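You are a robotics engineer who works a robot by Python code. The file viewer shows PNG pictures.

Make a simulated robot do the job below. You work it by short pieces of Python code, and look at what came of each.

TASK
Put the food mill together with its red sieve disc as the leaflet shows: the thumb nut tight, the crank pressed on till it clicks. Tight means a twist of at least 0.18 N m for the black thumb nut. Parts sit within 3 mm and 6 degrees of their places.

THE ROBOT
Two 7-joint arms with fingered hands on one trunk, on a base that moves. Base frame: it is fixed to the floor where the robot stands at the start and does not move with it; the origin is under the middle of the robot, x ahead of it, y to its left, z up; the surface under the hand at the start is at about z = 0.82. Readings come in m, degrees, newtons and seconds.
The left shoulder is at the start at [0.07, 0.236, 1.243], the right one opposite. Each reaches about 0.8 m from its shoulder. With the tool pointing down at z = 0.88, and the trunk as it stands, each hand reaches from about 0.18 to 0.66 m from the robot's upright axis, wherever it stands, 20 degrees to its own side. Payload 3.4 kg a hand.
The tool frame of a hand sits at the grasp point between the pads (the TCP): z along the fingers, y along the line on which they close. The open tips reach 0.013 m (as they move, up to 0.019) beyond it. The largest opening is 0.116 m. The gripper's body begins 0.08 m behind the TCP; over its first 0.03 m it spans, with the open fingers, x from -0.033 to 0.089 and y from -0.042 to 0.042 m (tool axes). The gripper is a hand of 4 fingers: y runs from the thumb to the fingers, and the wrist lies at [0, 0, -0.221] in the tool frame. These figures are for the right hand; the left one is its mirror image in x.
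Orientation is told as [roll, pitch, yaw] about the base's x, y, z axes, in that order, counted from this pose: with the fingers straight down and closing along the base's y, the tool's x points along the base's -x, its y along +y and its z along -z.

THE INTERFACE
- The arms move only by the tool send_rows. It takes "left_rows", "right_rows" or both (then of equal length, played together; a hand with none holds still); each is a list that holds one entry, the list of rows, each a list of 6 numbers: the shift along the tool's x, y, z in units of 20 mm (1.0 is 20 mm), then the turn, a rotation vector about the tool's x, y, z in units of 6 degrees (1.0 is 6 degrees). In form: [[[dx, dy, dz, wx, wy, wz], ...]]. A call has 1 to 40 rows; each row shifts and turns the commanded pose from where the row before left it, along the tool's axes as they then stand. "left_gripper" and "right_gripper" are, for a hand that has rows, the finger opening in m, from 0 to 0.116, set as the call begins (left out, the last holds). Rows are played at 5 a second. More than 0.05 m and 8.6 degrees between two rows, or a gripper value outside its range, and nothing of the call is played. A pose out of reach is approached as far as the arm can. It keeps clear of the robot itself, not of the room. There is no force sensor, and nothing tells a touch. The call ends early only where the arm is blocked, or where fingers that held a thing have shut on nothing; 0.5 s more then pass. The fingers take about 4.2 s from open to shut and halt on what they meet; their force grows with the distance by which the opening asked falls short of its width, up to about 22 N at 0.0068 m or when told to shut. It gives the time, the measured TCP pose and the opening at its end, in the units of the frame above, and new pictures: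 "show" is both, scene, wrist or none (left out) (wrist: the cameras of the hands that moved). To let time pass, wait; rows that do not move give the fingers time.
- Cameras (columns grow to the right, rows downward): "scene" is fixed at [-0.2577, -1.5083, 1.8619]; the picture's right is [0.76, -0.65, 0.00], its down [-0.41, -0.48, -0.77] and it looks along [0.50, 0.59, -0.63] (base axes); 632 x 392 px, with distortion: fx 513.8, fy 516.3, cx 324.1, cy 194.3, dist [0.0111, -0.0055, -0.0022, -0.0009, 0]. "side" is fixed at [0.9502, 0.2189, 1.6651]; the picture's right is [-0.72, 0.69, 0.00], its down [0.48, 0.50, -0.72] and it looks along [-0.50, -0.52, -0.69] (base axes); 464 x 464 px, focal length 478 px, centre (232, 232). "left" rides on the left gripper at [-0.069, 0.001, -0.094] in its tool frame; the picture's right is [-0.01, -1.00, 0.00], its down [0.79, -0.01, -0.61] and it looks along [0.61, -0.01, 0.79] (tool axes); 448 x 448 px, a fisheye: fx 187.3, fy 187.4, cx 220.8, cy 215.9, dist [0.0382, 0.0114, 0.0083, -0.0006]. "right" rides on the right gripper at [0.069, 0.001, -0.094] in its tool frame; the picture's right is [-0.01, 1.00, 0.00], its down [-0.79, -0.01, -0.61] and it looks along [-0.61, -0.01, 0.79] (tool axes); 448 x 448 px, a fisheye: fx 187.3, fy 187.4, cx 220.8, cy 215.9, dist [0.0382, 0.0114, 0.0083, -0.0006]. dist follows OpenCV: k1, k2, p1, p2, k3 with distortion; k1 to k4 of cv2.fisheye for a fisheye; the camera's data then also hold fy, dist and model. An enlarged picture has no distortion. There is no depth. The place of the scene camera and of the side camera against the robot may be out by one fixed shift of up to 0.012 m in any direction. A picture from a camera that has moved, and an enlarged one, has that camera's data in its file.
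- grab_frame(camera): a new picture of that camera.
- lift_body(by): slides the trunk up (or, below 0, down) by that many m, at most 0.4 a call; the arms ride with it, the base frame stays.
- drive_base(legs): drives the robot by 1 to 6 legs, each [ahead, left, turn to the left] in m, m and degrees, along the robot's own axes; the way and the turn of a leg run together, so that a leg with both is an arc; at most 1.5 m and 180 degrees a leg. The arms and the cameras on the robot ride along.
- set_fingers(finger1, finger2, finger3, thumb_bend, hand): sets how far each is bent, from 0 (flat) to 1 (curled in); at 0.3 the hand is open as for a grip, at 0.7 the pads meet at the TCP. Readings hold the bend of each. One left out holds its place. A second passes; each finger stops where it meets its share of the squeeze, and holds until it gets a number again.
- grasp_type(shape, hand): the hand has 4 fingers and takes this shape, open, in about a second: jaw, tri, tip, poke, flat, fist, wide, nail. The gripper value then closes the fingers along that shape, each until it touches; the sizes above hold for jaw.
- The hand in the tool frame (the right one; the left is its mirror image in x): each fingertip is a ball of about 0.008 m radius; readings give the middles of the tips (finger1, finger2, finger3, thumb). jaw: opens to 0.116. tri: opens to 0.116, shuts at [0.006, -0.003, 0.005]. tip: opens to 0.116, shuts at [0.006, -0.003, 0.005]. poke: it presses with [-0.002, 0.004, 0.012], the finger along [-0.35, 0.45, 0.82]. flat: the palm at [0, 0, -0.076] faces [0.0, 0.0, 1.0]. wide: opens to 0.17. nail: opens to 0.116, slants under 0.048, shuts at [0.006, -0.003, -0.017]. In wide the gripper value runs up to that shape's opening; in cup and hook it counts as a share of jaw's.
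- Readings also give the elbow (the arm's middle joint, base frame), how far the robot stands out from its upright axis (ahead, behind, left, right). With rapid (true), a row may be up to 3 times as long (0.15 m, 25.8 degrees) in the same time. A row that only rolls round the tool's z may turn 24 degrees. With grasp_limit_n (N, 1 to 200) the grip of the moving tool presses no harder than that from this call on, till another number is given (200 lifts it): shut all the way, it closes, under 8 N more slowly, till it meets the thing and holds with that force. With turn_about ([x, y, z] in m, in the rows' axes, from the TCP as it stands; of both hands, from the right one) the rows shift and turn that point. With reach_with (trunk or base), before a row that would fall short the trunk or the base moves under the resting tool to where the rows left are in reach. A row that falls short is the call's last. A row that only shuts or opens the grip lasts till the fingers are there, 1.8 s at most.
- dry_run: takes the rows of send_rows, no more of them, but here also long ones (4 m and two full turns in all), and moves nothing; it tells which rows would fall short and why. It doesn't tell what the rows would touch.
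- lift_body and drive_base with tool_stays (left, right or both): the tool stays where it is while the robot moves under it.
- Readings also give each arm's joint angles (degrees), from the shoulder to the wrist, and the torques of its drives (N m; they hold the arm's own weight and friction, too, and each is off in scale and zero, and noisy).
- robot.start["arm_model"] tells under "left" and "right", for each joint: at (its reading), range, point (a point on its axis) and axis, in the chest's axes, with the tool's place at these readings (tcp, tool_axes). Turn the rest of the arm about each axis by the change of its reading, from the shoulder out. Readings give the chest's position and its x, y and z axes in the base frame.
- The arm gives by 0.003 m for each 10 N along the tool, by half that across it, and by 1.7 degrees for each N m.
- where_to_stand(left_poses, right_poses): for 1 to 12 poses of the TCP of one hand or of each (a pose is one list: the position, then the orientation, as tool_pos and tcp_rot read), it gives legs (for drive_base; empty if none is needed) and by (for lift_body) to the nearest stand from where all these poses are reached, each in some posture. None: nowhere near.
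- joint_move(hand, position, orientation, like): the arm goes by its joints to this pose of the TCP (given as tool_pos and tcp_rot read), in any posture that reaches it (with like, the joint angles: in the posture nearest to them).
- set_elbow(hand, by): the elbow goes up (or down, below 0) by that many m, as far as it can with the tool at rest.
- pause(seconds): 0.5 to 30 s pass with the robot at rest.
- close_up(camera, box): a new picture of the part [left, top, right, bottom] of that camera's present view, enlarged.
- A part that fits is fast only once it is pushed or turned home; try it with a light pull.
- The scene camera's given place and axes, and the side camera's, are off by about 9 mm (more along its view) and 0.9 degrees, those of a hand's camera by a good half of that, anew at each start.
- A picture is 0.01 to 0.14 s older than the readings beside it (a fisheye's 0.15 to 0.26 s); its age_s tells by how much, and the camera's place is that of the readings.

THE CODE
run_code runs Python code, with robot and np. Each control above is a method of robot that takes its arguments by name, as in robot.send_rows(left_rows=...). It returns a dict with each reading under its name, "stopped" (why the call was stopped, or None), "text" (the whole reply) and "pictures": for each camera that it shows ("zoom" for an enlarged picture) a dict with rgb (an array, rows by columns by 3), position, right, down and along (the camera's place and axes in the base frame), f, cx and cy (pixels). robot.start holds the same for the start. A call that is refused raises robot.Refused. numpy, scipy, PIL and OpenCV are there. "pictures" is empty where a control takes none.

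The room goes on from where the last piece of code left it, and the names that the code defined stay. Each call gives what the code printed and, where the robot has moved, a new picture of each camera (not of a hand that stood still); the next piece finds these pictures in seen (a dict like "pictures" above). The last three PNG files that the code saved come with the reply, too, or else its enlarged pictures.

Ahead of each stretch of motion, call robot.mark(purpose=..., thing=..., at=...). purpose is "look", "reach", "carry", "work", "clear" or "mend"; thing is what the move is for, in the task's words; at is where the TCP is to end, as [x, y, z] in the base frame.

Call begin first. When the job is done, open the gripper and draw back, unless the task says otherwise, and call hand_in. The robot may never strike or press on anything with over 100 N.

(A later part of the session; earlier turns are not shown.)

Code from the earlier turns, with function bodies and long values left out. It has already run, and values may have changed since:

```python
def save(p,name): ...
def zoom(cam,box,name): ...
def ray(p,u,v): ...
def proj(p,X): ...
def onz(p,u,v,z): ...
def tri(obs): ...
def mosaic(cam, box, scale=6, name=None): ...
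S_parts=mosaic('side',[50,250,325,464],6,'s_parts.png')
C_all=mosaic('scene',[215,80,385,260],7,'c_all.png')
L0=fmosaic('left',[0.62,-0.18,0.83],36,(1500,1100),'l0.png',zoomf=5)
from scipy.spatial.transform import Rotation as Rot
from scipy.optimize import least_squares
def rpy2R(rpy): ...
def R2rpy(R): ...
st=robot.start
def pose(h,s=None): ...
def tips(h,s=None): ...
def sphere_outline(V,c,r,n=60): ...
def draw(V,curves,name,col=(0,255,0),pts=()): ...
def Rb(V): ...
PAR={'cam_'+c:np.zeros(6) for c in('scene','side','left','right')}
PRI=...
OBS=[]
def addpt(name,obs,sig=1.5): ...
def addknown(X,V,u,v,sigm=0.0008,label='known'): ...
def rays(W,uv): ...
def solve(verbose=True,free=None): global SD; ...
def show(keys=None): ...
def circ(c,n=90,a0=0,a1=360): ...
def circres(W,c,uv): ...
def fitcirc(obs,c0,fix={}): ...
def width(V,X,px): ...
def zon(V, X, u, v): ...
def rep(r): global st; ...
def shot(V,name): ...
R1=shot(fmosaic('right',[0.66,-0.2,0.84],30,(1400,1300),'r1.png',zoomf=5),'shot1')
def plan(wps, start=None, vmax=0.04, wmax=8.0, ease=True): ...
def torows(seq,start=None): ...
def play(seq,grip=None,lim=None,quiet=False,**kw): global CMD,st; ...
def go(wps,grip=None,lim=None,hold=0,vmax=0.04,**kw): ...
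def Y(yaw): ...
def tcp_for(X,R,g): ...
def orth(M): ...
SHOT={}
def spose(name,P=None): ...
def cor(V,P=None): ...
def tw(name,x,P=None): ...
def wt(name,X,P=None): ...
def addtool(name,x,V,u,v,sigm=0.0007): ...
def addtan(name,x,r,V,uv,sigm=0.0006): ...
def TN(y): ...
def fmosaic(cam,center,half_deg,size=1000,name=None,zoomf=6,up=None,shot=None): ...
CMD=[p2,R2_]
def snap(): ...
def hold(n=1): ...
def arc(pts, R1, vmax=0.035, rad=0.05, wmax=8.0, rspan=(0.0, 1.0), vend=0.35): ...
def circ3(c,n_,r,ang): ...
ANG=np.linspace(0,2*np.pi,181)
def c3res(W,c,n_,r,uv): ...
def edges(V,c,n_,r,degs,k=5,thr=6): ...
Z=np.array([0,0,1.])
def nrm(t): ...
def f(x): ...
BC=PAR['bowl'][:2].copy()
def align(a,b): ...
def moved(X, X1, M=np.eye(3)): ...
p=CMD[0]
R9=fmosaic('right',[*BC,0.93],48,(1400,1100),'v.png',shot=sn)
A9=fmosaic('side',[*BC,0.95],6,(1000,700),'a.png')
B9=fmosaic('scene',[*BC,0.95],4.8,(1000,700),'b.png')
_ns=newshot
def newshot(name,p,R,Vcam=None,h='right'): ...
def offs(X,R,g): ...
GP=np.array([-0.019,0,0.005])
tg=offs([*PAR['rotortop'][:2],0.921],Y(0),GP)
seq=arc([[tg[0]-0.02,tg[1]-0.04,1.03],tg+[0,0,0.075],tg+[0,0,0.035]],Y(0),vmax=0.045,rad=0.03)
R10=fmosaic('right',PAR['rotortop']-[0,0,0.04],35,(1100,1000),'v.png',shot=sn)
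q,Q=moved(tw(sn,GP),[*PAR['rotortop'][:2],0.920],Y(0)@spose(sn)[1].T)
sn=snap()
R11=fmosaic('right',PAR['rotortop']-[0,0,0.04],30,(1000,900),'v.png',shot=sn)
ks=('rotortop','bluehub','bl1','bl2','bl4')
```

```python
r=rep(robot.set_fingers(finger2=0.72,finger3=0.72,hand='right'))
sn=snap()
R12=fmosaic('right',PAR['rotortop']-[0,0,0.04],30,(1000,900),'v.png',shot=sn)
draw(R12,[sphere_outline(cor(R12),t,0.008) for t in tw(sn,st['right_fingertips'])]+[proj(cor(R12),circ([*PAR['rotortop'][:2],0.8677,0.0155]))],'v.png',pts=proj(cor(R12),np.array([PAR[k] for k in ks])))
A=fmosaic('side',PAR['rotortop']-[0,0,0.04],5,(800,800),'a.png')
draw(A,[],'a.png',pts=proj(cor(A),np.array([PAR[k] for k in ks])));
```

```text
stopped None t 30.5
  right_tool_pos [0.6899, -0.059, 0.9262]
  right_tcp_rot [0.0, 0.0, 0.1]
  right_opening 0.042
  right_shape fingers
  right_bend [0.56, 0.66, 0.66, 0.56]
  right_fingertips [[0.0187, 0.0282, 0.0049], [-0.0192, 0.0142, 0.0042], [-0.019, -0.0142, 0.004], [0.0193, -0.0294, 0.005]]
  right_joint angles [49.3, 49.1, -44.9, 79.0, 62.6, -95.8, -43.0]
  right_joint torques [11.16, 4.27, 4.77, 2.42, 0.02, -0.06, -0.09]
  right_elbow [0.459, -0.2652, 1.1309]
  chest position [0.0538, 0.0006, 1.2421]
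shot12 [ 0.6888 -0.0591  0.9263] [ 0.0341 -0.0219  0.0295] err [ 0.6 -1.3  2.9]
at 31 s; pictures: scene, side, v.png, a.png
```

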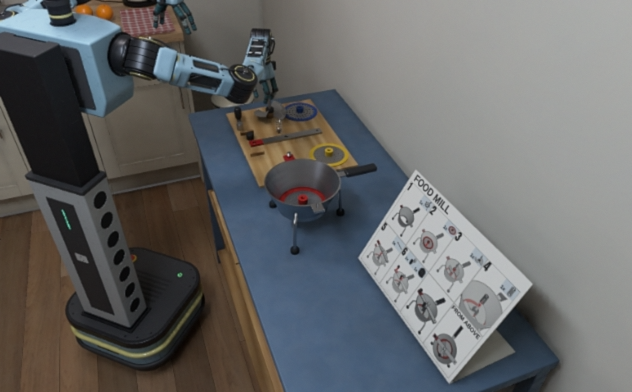

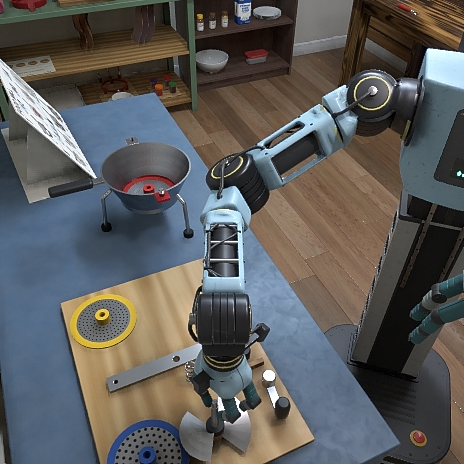

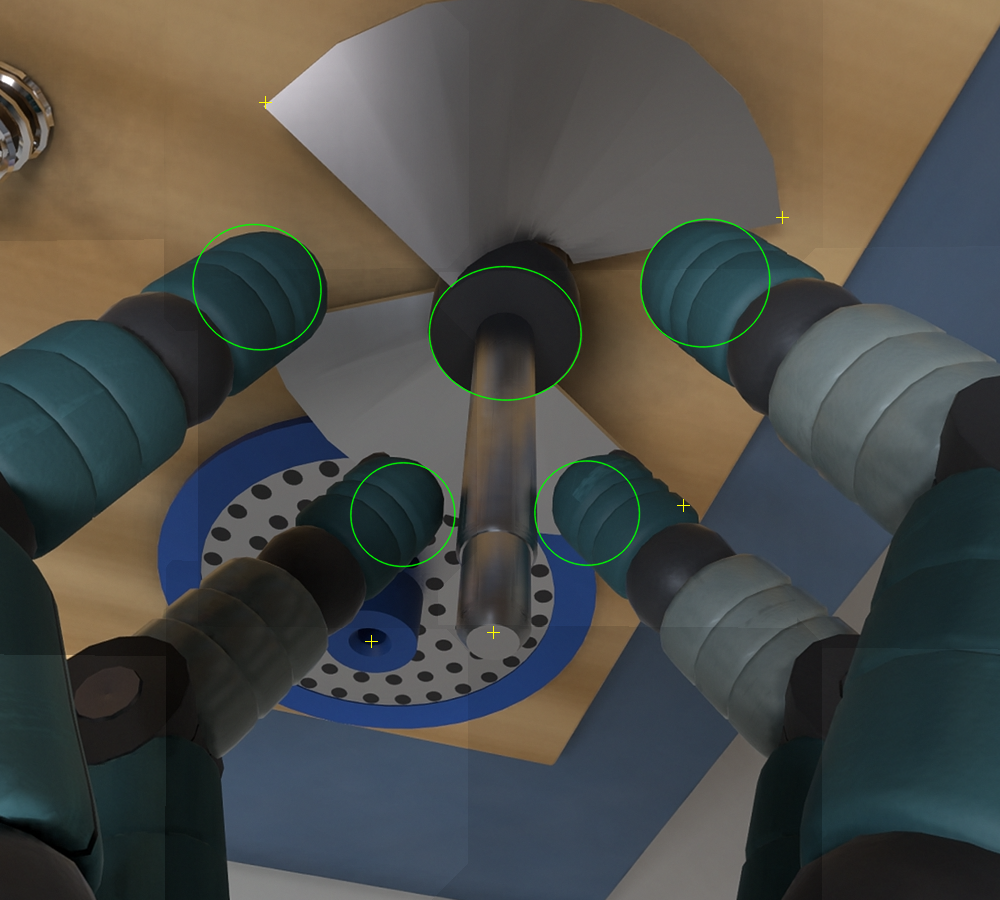

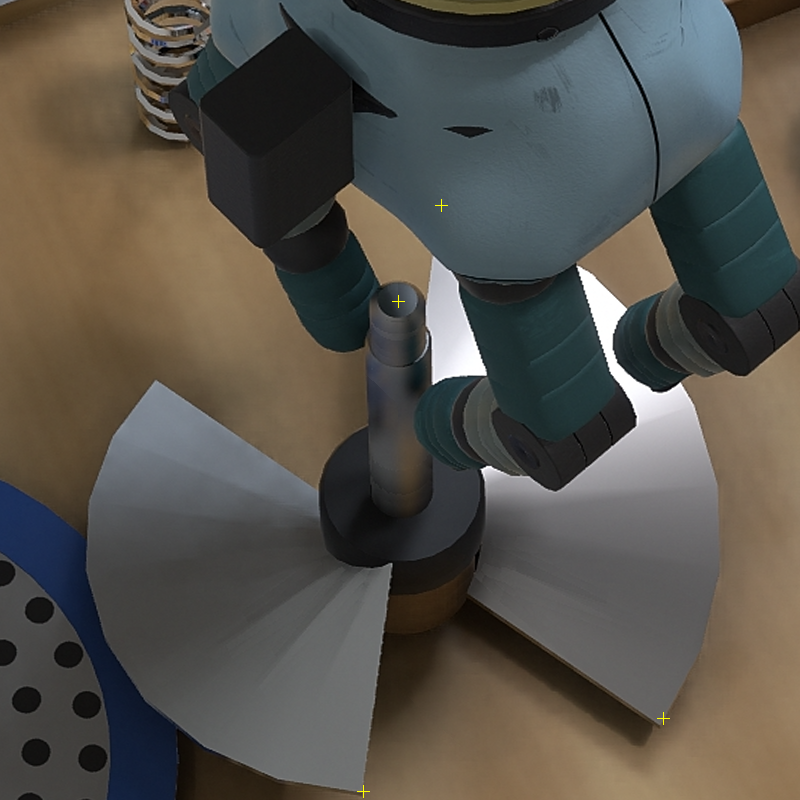

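```python
def settle(t=0.5,quiet=True):
    global st
    st=robot.pause(seconds=t)
    if not quiet: rep(st)
    return snap()
sn=settle(quiet=False)
R12=fmosaic('right',PAR['rotortop']-[0,0,0.04],30,(1000,900),'v.png',shot=sn)
draw(R12,[sphere_outline(cor(R12),t,0.008) for t in tw(sn,st['right_fingertips'])]+[proj(cor(R12),circ([*PAR['rotortop'][:2],0.8677,0.0155]))],'v.png',pts=proj(cor(R12),np.array([PAR[k] for k in ks])));
```

```text
stopped None t 31.0
  right_tool_pos [0.6899, -0.0591, 0.9266]
  right_tcp_rot [0.0, 0.0, 0.1]
  right_opening 0.042
  right_shape fingers
  right_bend [0.56, 0.67, 0.67, 0.56]
  right_fingertips [[0.0187, 0.0282, 0.0049], [-0.0201, 0.0126, 0.0049], [-0.0188, -0.0127, 0.0052], [0.0193, -0.0294, 0.005]]
  right_joint angles [49.3, 49.1, -44.9, 79.0, 62.6, -95.8, -43.0]
  right_joint torques [11.0, 4.37, 4.38, 2.42, 0.11, -0.02, -0.08]
  right_elbow [0.4581, -0.2638, 1.1301]
  chest position [0.0537, 0.0006, 1.2422]
shot13 [ 0.6888 -0.0591  0.9266] [ 0.0381 -0.0342  0.0247] err [ 0.6 -1.4  3.2]
at 31 s; pictures: scene, side, v.png
```

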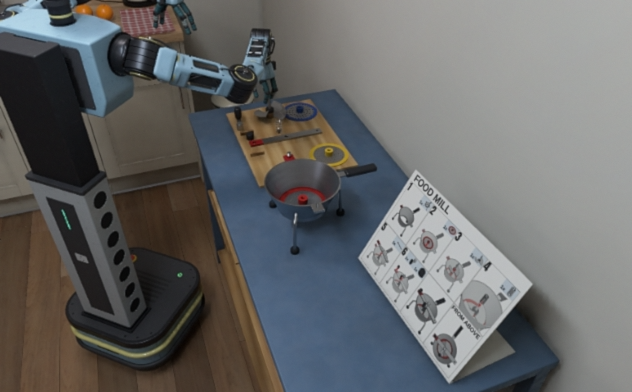

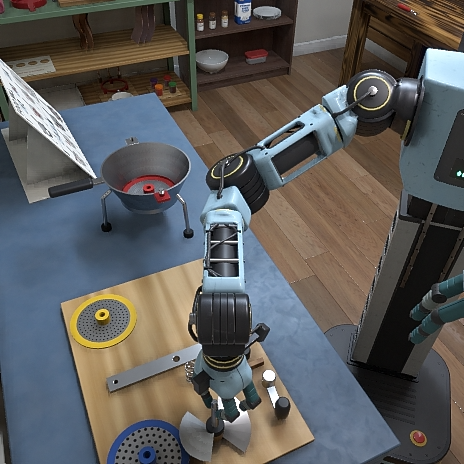

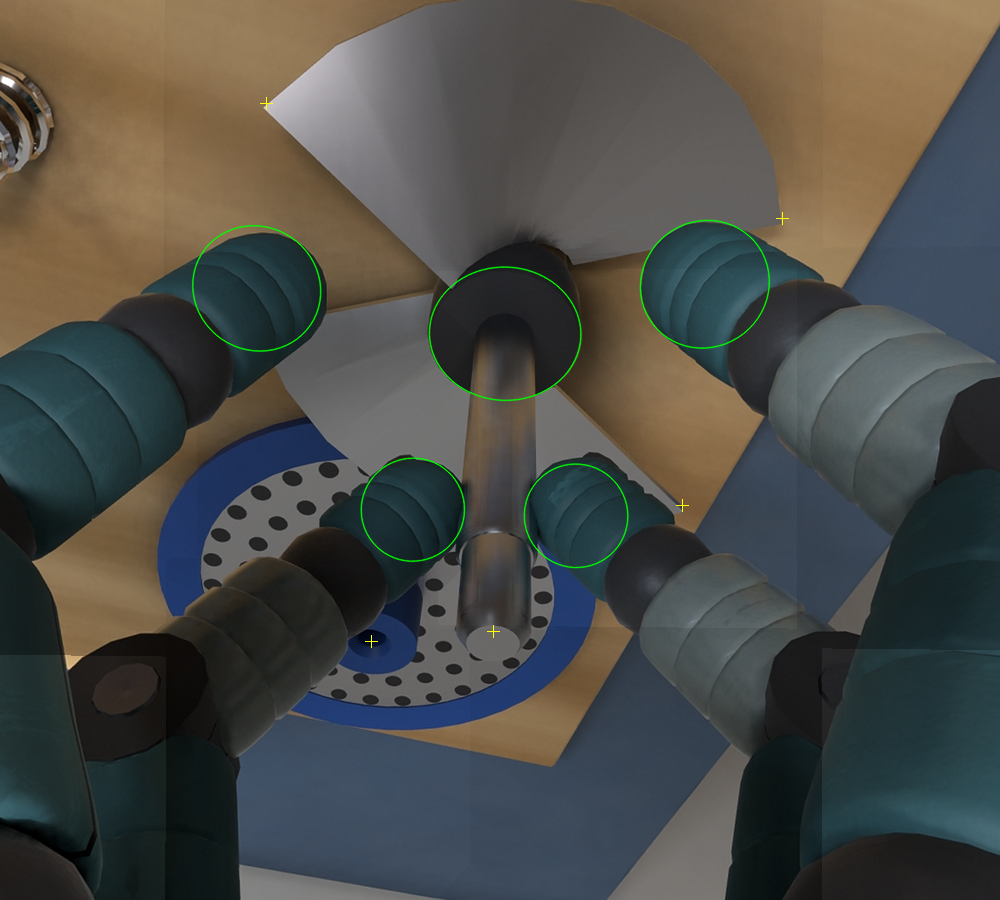

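```python
robot.mark(purpose='carry',thing='rotor with blades',at=[0.423,-0.592,0.99])
p,R=CMD
r=go([(p+[0,0,0.02],R,0.007),(p+[0,0,0.05],R,0.015)])
sn=snap()
V=fmosaic('right',tw(sn,[-0.019,0,0.03]),30,(800,800),'v.png',shot=sn)
B=fmosaic('scene',[0.7076,-0.0585,0.905],2.6,(800,800),'b.png')
Lf=fmosaic('left',[0.7076,-0.0585,0.905],11,(800,800),'l.png',up=[0,0,1])
```

```text
stopped None t 32.6
  right_tool_pos [0.6892, -0.0594, 0.9753]
  right_tcp_rot [0.0, 0.0, 0.1]
  right_opening 0.042
  right_shape fingers
  right_bend [0.56, 0.66, 0.68, 0.56]
  right_fingertips [[0.0187, 0.0282, 0.0049], [-0.0201, 0.0126, 0.0049], [-0.0188, -0.0127, 0.0052], [0.0193, -0.0294, 0.005]]
  right_joint angles [53.4, 50.0, -43.0, 81.5, 64.4, -102.3, -42.1]
  right_joint torques [12.31, 3.76, 5.18, 2.14, 0.06, -0.09, -0.09]
  right_elbow [0.4671, -0.2655, 1.1456]
  chest position [0.054, 0.0006, 1.2421]
  err mm [ 0.9 -1.7  1.9] deg [ 0.05 -0.11 -0.33] rows 5
  TEXT ["right joints allow a turn about the tool's z of: [220.0, -130.0]"]
shot14 [ 0.6891 -0.059   0.9757] [-0.0036 -0.0269  0.0575] err [ 0.8 -1.3  2.3]
at 33 s; pictures: scene, right, side, v.png, b.png, l.png
```

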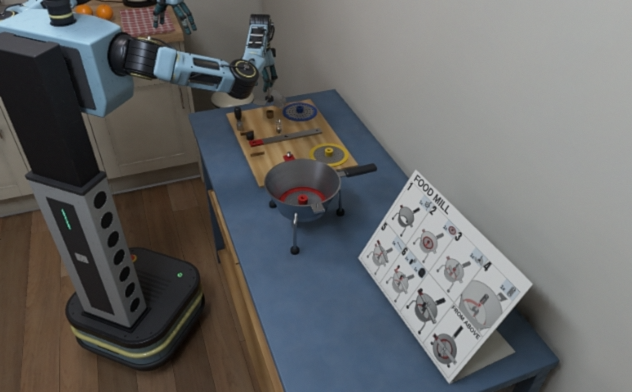

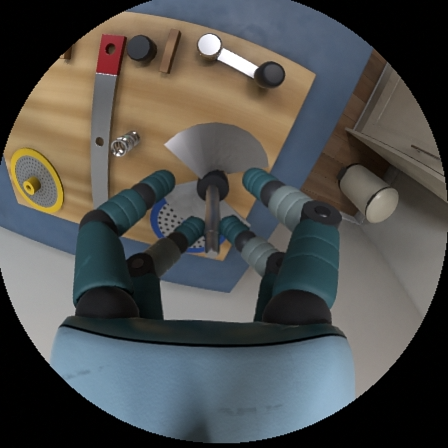

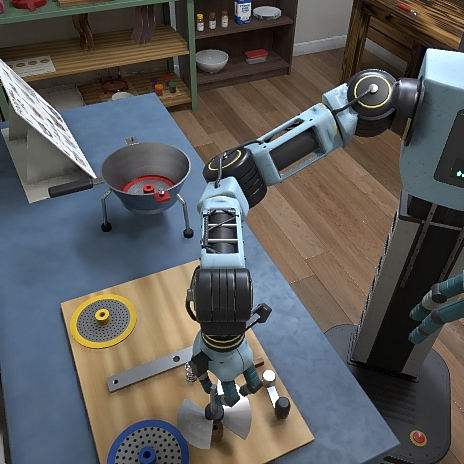

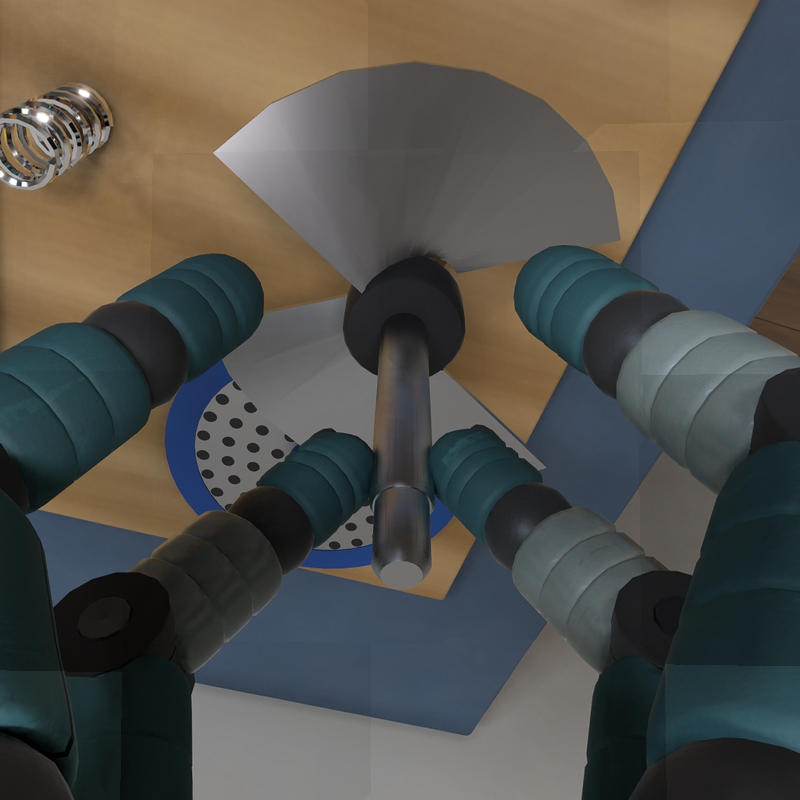

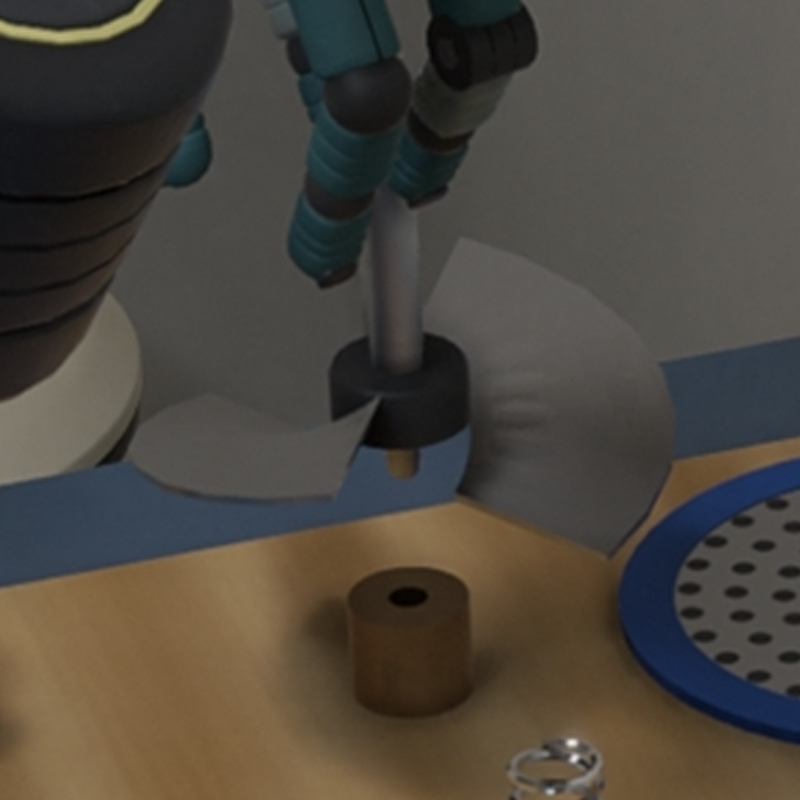

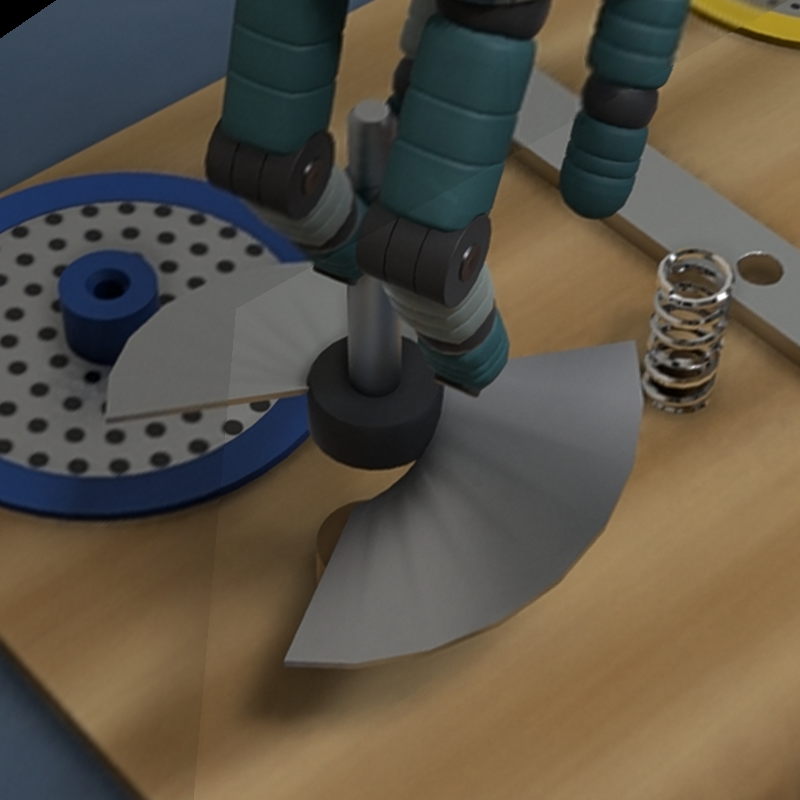

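```python
H2=PAR['hub2'].copy()
Rg=Y(-30.4); tg=offs([H2[0],H2[1],1.018],Rg,[-0.019,0,0])
p=CMD[0]
seq=arc([[0.62,-0.2,1.075],[0.53,-0.38,1.118],[tg[0],tg[1],1.118],tg],Rg,vmax=0.036,rad=0.05,rspan=(0,0.8))
print(len(seq))
for q,Q in seq:
    c=q+Q@[-0.019,0,0.0875]; print(c.round(3),round(np.linalg.norm(c[:2]-PAR['stud'][:2]),3),round(np.linalg.norm(c[:2]-BC),3))
print(robot.dry_run(right_rows=[torows(seq)])['text'])
```

```text
33
[ 0.704 -0.064  0.89 ] 0.481 0.601
[ 0.701 -0.07   0.894] 0.474 0.593
[ 0.698 -0.078  0.899] 0.466 0.585
[ 0.694 -0.086  0.905] 0.457 0.576
[ 0.69  -0.096  0.912] 0.446 0.565
[ 0.684 -0.107  0.92 ] 0.434 0.553
[ 0.678 -0.12   0.929] 0.419 0.538
[ 0.671 -0.136  0.939] 0.402 0.521
[ 0.663 -0.153  0.951] 0.383 0.502
[ 0.654 -0.172  0.965] 0.362 0.481
[ 0.643 -0.194  0.978] 0.338 0.457
[ 0.631 -0.219  0.989] 0.31 0.429
[ 0.617 -0.247  0.997] 0.279 0.398
[ 0.603 -0.276  1.004] 0.246 0.365
[ 0.588 -0.307  1.012] 0.212 0.331
[ 0.572 -0.338  1.019] 0.178 0.296
[ 0.556 -0.37   1.025] 0.143 0.261
[ 0.54  -0.401  1.029] 0.108 0.226
[ 0.525 -0.432  1.03 ] 0.073 0.191
[ 0.51  -0.462  1.03 ] 0.041 0.157
[ 0.495 -0.491  1.03 ] 0.018 0.125
[ 0.482 -0.518  1.03 ] 0.03 0.095
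[ 0.469 -0.543  1.03 ] 0.055 0.067
[ 0.458 -0.565  1.03 ] 0.079 0.042
[ 0.448 -0.584  1.023] 0.1 0.021
[ 0.442 -0.596  1.009] 0.113 0.007
[ 0.44  -0.601  0.993] 0.118 0.002
[ 0.439 -0.602  0.978] 0.119 0.002
[ 0.439 -0.602  0.966] 0.119 0.002
[ 0.439 -0.602  0.955] 0.119 0.002
[ 0.439 -0.602  0.946] 0.119 0.002
[ 0.439 -0.602  0.938] 0.119 0.002
[ 0.439 -0.602  0.93 ] 0.119 0.002
every row is in reach
right fingertips at the last pose, as now bent (base frame): [[0.419, -0.559, 1.014], [0.444, -0.591, 1.014], [0.431, -0.613, 1.014], [0.39, -0.608, 1.014]]
at 33 s; pictures: scene, side
```

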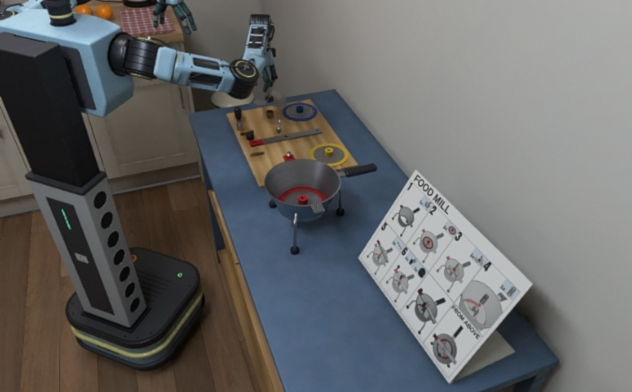

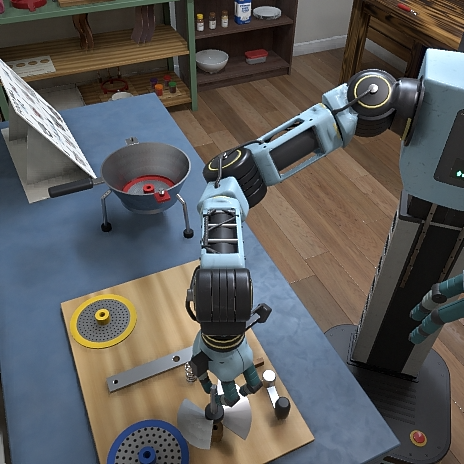

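```python
r=play(seq)
sn=settle()
R15=fmosaic('right',[*BC,0.97],48,(1400,900),'v.png',shot=sn)
A15=fmosaic('side',[*BC,0.975],5,(900,900),'a.png')
B15=fmosaic('scene',[*BC,0.975],4,(900,900),'b.png')
```

```text
stopped None t 39.6
  right_tool_pos [0.4228, -0.5912, 1.0193]
  right_tcp_rot [0.2, 0.1, -30.5]
  right_opening 0.0419
  right_shape fingers
  right_bend [0.56, 0.66, 0.68, 0.56]
  right_fingertips [[0.0187, 0.0282, 0.0049], [-0.0201, 0.0126, 0.0049], [-0.0192, -0.0111, 0.0053], [0.0193, -0.0294, 0.005]]
  right_joint angles [69.3, 139.3, -92.1, 85.9, 107.4, -75.8, -86.5]
  right_joint torques [-4.66, 4.65, 5.28, -1.87, -0.05, 0.08, -0.07]
  right_elbow [0.167, -0.4316, 1.3071]
  chest position [0.0529, -0.0014, 1.2446]
  err mm [-0.3  0.7  1.3] deg [ 0.22 -0.02 -0.1 ] rows 33
  TEXT ["right joints allow a turn about the tool's z of: [280.0, -80.0]"]
shot15 [ 0.4221 -0.5916  1.0192] [  0.1832   0.1326 -30.5407] err [-1.   0.4  1.2]
at 40 s; pictures: scene, right, side, v.png, a.png, b.png
```

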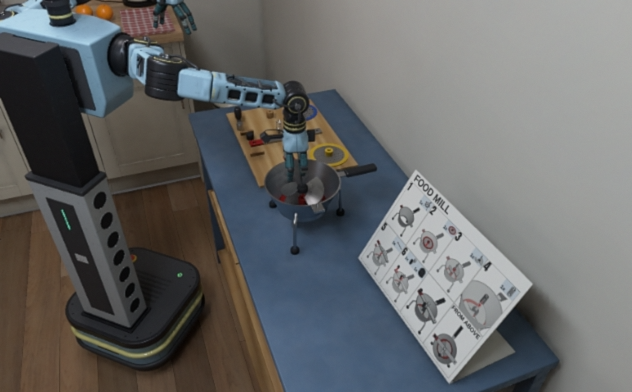

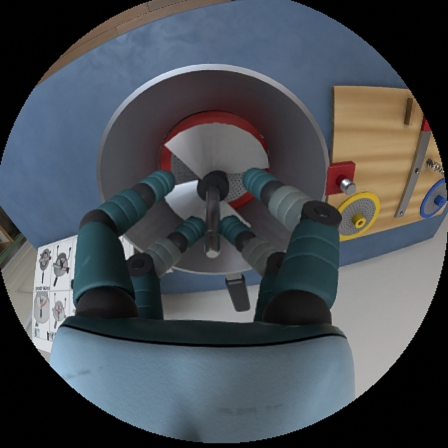

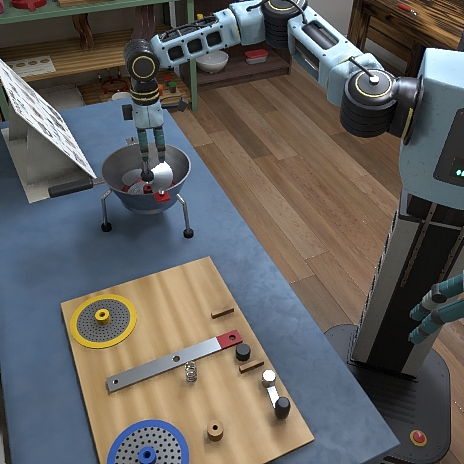

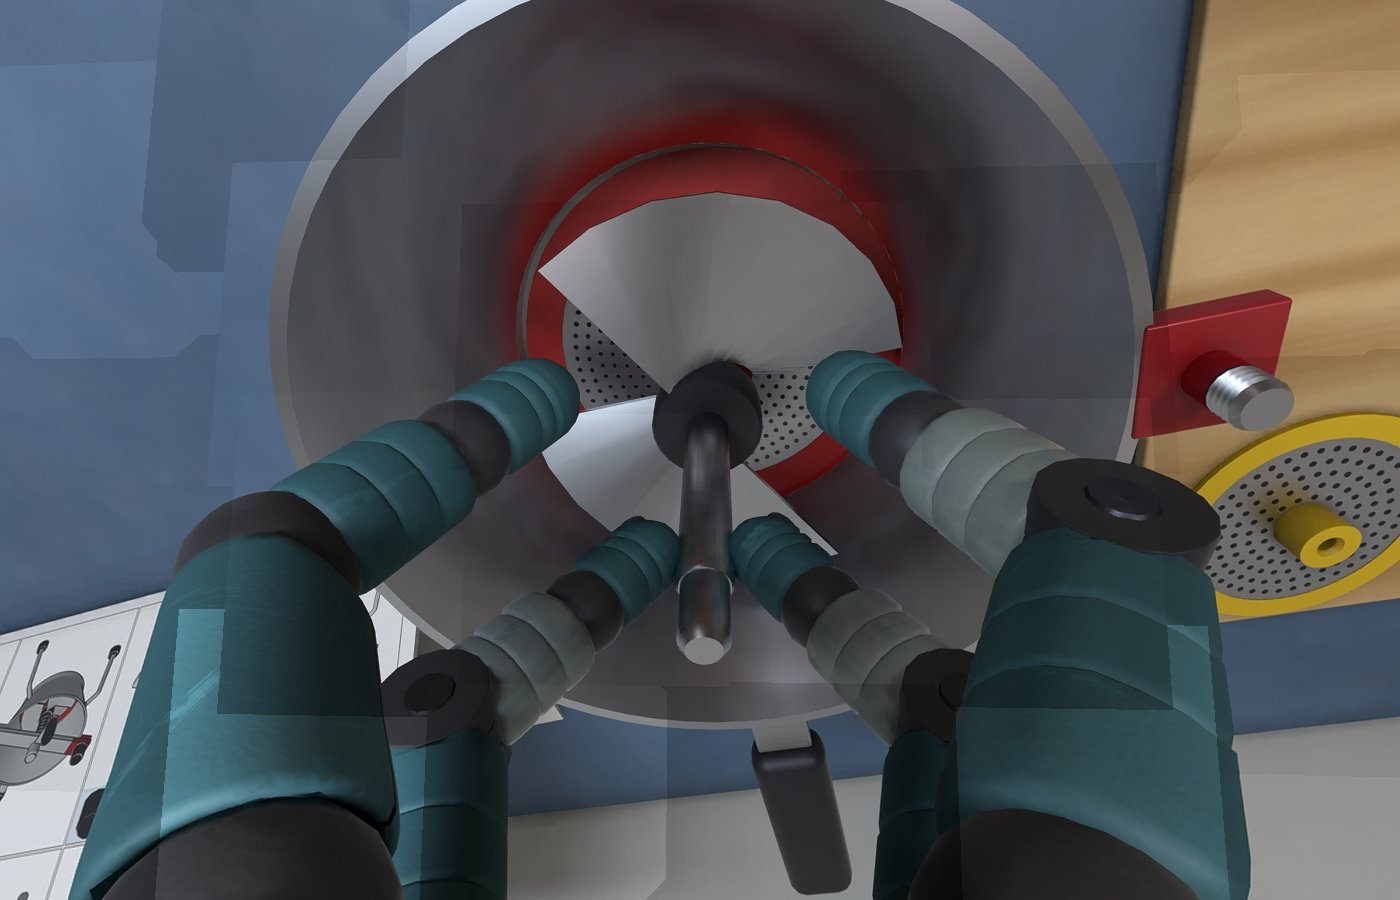

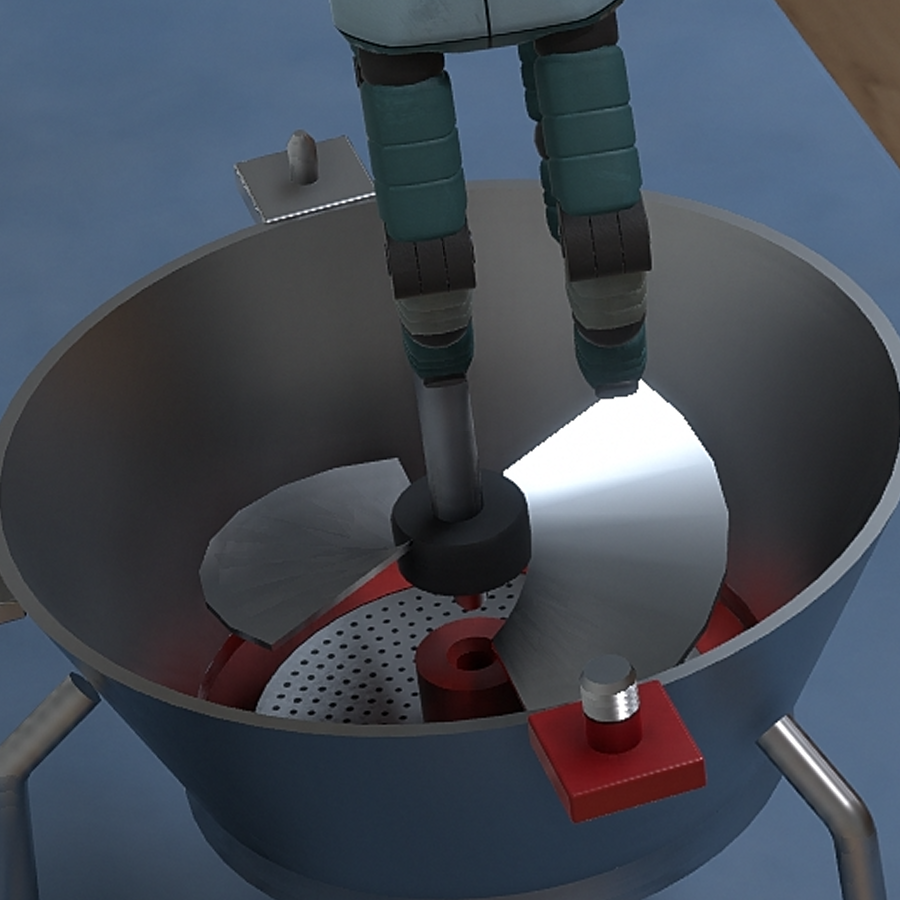

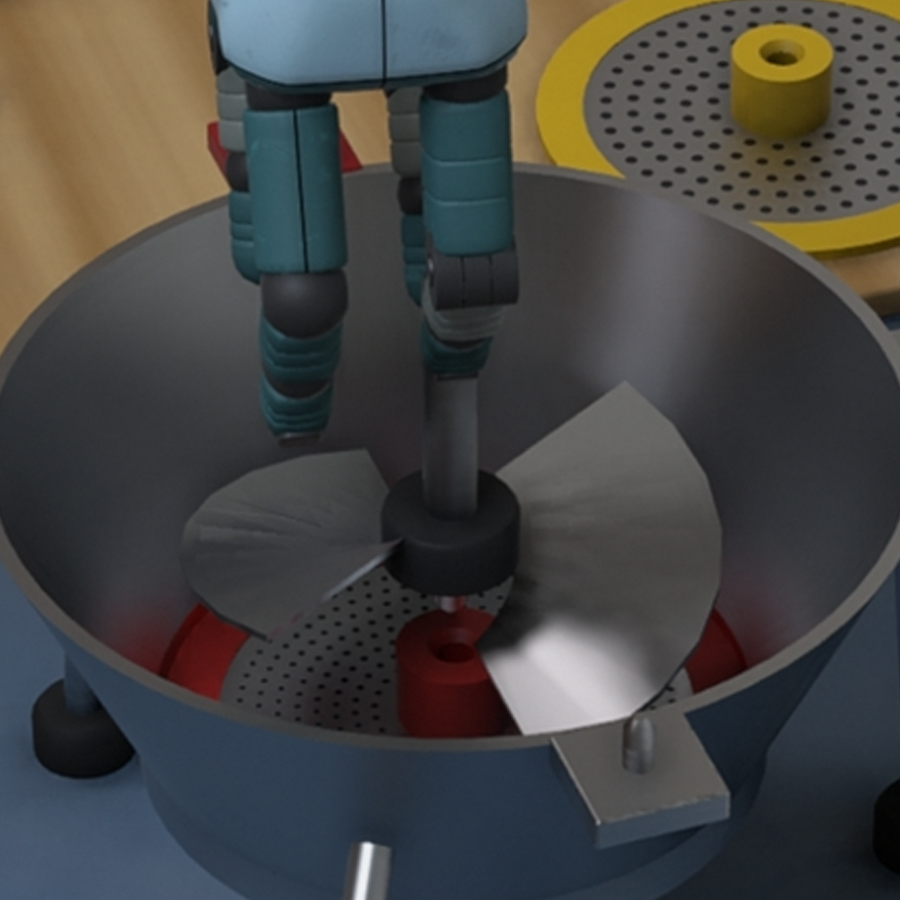

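```python
def refine(sn,V,pts=(),circs=(),verbose=True):
    # hand pose of one shot from known points / circles
    def f(e):
        P=dict(PAR); P[sn]=e; W=cor(V,P)
        r=[(proj(W,X)[0]-uv)/s for X,uv,s in pts]+[c3res(W,c,Z,rr,uv)/1.5 for c,rr,uv in circs]+[(e-PRI[sn][0])/PRI[sn][1]]
        return np.concatenate(r)
    s=least_squares(f,PAR[sn],x_scale=0.001,loss='soft_l1',f_scale=2); PAR[sn]=s.x
    if verbose: print('refined',sn,spose(sn)[0],R2rpy(spose(sn)[1]),s.fun.round(1))
bw=PAR['bowl']
refine(sn,R15,[(PAR['stud'],(1268,408),1.5),(PAR['yelhub'],(1331,546),1.5),(PAR['tab1'],(1292,298),2.5)],[(bw[:3],bw[3],[(287,335),(1135,345),(700,722)]),(bw[:3],bw[4],[(269,330),(700,730)])])
# rotor model about its top
rt=PAR['rotortop']; MB={k:PAR[k]-rt for k in('bl1','bl2','bl3','bl4')}
mid=np.mean([MB[k] for k in MB],0); M0=align(-mid/np.linalg.norm(mid),Z); MB={k:M0@v for k,v in MB.items()}; MB['top']=np.zeros(3); MB['hubtop']=np.array([0,0,-0.079]); MB['pin']=np.array([0,0,-0.109]); print(MB)
def fitbody(model,obs,x0):
    def f(x):
        R=Rot.from_rotvec(x[3:]).as_matrix()
        return np.concatenate([(proj(cor(V),x[:3]+R@model[k])[0]-uv)/np.array(s) for V,k,uv,s in obs])
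    s=least_squares(f,x0,x_scale=0.001,loss='soft_l1',f_scale=2); print(s.fun.round(1)); return s.x[:3],Rot.from_rotvec(s.x[3:]).as_matrix()
c,Rr=fitbody(MB,[(R15,'top',(704,650),1.5),(R15,'bl1',(538,270),1.5),(R15,'bl2',(902,347),1.5),(R15,'bl4',(838,554),1.5),(A15,'bl3',(398,458),1.5),(A15,'bl4',(271,643),2),(B15,'bl4',(626,381),1.5),(B15,'bl2',(366,449),1.5),(A15,'pin',(470,603),(1.5,10)),(B15,'pin',(453,605),(1.5,10)),(A15,'hubtop',(459.5,505),(1.5,3)),(B15,'hubtop',(451,503),(1.5,3))],[*BC,1.04,0,0,-0.53])
pin=c+Rr@MB['pin']; print('top',c,'axis',Rr[:,2],'yaw',Rot.from_matrix(Rr).as_euler('xyz',degrees=True),'pin',pin,'hub',H2)
print('bl2 dir',np.degrees(np.arctan2(*(Rr@(MB['bl2']-MB['bl3']))[1::-1])),'stud dir',np.degrees(np.arctan2(*(PAR['stud']-PAR['pin'])[1::-1])))
print(proj(cor(A15),H2),proj(cor(B15),H2))
```

```text
refined shot15 [ 0.4215 -0.5925  1.0192] [  0.1622   0.1305 -30.5399] [-0.4 -0.1  0.2  0.1  0.  -0.1  0.2 -0.1  0.2  0.3 -0.2 -1.1 -1.5 -0.1 -0.2  0.1  0. ]
{'bl1': array([-0.0467, -0.0404, -0.0795]), 'bl2': array([-0.0124,  0.0606, -0.1066]), 'bl3': array([ 0.0122, -0.0607, -0.1075]), 'bl4': array([ 0.0469,  0.0406, -0.0795]), 'top': array([0., 0., 0.]), 'hubtop': array([ 0.   ,  0.   , -0.079]), 'pin': array([ 0.   ,  0.   , -0.109])}
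[ 0.2 -1.2  0.5  0.8 -1.   0.5 -1.1 -0.  -1.3 -0.5 -0.6  0.5  0.2  0.4 -0.7 -2.6  0.8  0.3 -1.3  0.2 -1.3  0.  -0.7  0.1]
top [ 0.4388 -0.601   1.0383] axis [0.0084 0.0116 0.9999] yaw [ -0.8188   0.0743 -30.6264] pin [ 0.4378 -0.6023  0.9294] hub [ 0.4395 -0.6015  0.9165]
bl2 dir 70.8085030619465 stud dir 70.92997127604885
[[473.3431 653.4422]] [[454.9065 645.2251]]
at 40 s; pictures: none, as the robot has not moved
```

```python
ctool=wt(sn,c); Rrtool=spose(sn)[1].T@Rr
q,Q=moved(pin,[H2[0]-0.0002,H2[1],0.9165+0.005],align(Rr[:,2],Z))
r=go([(q,Q,0.005),(q-[0,0,0.019],Q,0.003)])
sn=settle()
R16=fmosaic('right',[*BC,0.95],54,(1400,900),'v.png',shot=sn)
A16=fmosaic('side',[*BC,0.96],5,(900,700),'a.png')
B16=fmosaic('scene',[*BC,0.96],4,(900,700),'b.png')
X=np.array([tw(sn,ctool)+spose(sn)[1]@Rrtool@v for v in MB.values()]); print(X[4])
for V,n in((R16,'v.png'),(A16,'a.png'),(B16,'b.png')):
    draw(V,[proj(cor(V),circ3(bw[:3],Z,0.108,ANG))],n,pts=proj(cor(V),np.r_[X,[PAR['stud']]]))
```

```text
stopped None t 42.2
  right_tool_pos [0.4226, -0.5918, 0.9929]
  right_tcp_rot [0.9, -0.1, -30.4]
  right_opening 0.0419
  right_shape fingers
  right_bend [0.56, 0.66, 0.68, 0.56]
  right_fingertips [[0.0187, 0.0282, 0.0049], [-0.0201, 0.0126, 0.0049], [-0.0192, -0.0111, 0.0053], [0.0193, -0.0294, 0.005]]
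  right_joint angles [71.6, 137.8, -96.5, 85.0, 106.8, -72.5, -87.0]
  right_joint torques [-4.66, 3.72, 5.37, -2.28, 0.0, 0.08, -0.05]
  right_elbow [0.1699, -0.4343, 1.2984]
  chest position [0.0529, -0.0013, 1.2446]
  err mm [-1.1  0.4  1.8] deg [ 0.06 -0.06  0.  ] rows 9
  TEXT ["right joints allow a turn about the tool's z of: [280.0, -80.0]"]
shot16 [ 0.4227 -0.593   0.9921] [  0.8918  -0.1112 -30.4561] err [-1.1 -0.8  0.9]
[ 0.4398 -0.6017  1.0113]
at 43 s; pictures: scene, right, side, v.png, a.png, b.png
```

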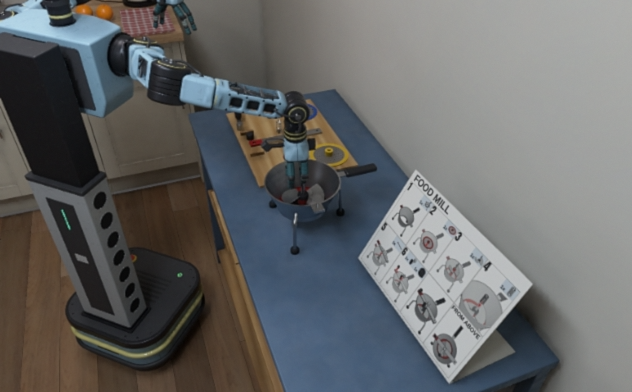

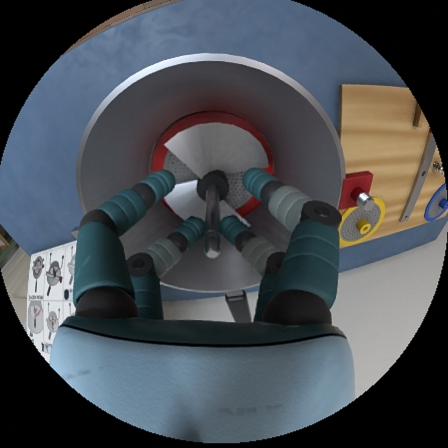

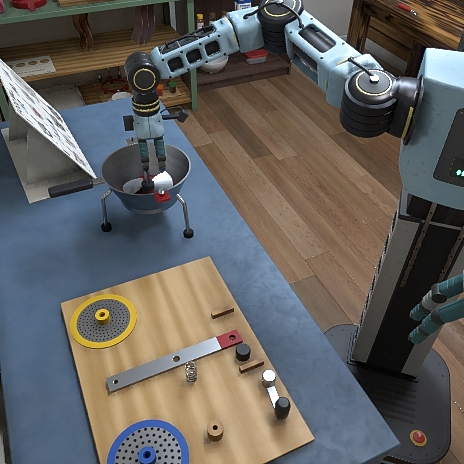

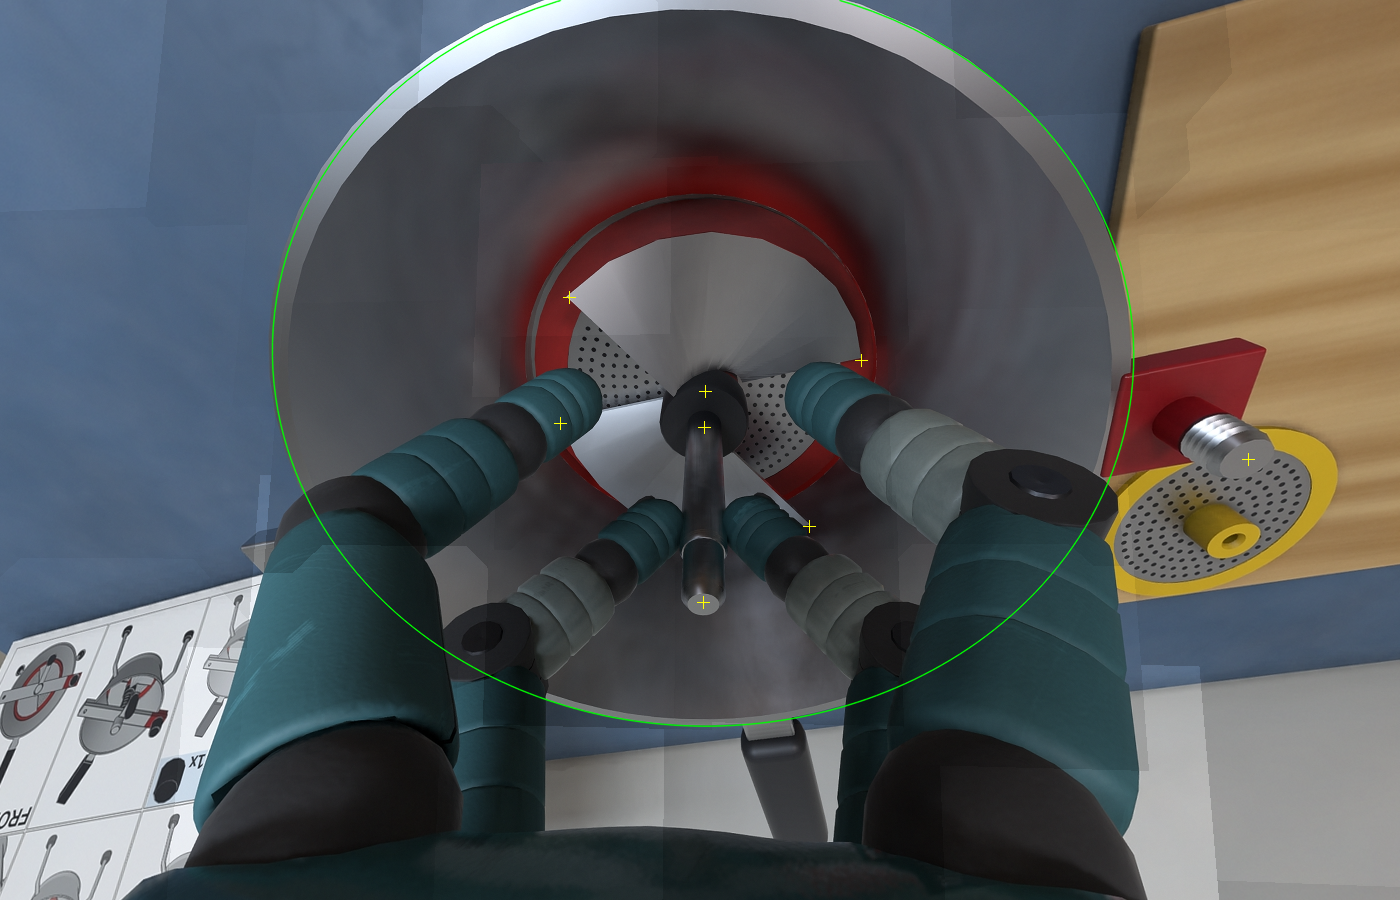

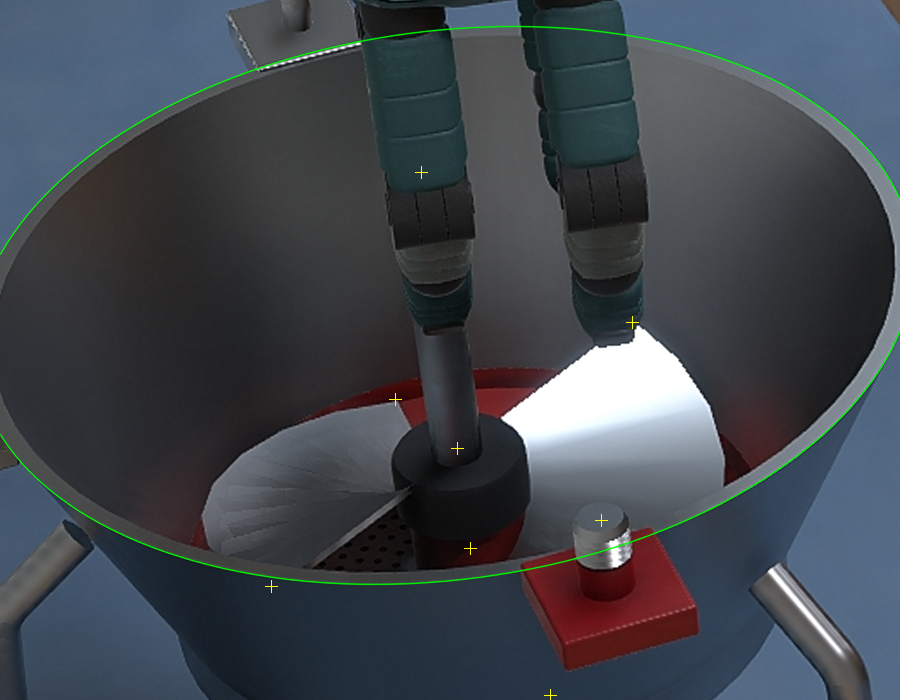

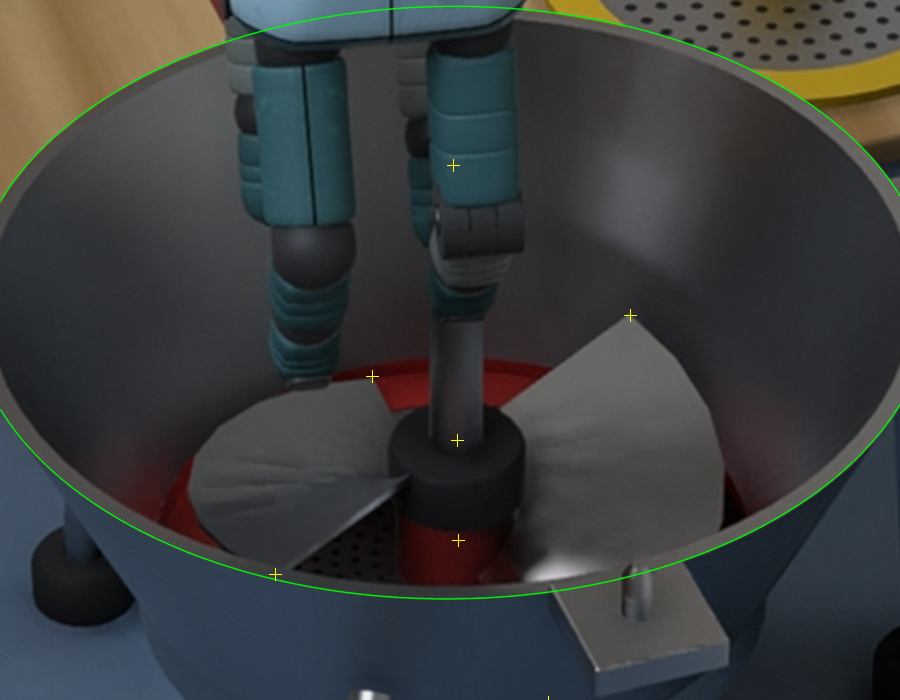

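```python
p=CMD[0]
robot.mark(purpose='clear',thing='rotor with blades',at=[float(p[0]),float(p[1]),1.045])
r=rep(robot.set_fingers(finger2=0.56,finger3=0.56,hand='right'))
r=play(arc([[p[0],p[1],1.045]],Y(-30),vmax=0.022))
sn=settle()
R17=fmosaic('right',[*BC,0.96],46,(1400,900),'v.png',shot=sn)
A17=fmosaic('side',[*BC,0.97],5,(900,700),'a.png')
B17=fmosaic('scene',[*BC,0.97],4,(900,700),'b.png')
for V,n in((R17,'v.png'),(A17,'a.png'),(B17,'b.png')):
    draw(V,[],n,pts=proj(cor(V),np.r_[X[:5],[PAR['stud']]]))
```

```text
stopped None t 44.1
  right_tool_pos [0.4226, -0.5917, 0.9934]
  right_tcp_rot [0.9, -0.2, -30.4]
  right_opening 0.0419
  right_shape fingers
  right_bend [0.56, 0.58, 0.59, 0.56]
  right_fingertips [[0.0187, 0.0282, 0.0049], [-0.0186, 0.0252, 0.0053], [-0.0188, -0.0238, 0.0055], [0.0193, -0.0294, 0.005]]
  right_joint angles [71.6, 137.8, -96.5, 85.0, 106.8, -72.4, -87.0]
  right_joint torques [-5.0, 3.97, 4.96, -1.99, 0.04, -0.01, -0.06]
  right_elbow [0.1699, -0.4343, 1.2984]
  chest position [0.0527, -0.001, 1.2446]
stopped None t 45.5
  right_tool_pos [0.4213, -0.5915, 1.0464]
  right_tcp_rot [0.4, 0.0, -30.4]
  right_opening 0.0419
  right_shape fingers
  right_bend [0.56, 0.56, 0.56, 0.56]
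  right_fingertips [[0.0187, 0.0282, 0.0049], [-0.0185, 0.029, 0.0049], [-0.0192, -0.0281, 0.0052], [0.0193, -0.0294, 0.005]]
  right_joint angles [67.9, 140.4, -88.0, 85.6, 108.4, -79.2, -86.8]
  right_joint torques [-5.52, 4.2, 5.45, -2.45, 0.11, -0.11, -0.08]
  right_elbow [0.1653, -0.4304, 1.3199]
  chest position [0.0526, -0.001, 1.2446]
  err mm [-2.4  0.7  1.4] deg [ 0.35 -0.2  -0.4 ] rows 4
  TEXT ["right joints allow a turn about the tool's z of: [280.0, -80.0]"]
shot17 [ 0.4215 -0.5916  1.0467] [  0.3868  -0.0534 -30.4019] err [-2.2  0.6  1.7]
at 46 s; pictures: scene, right, side, v.png, a.png, b.png
```

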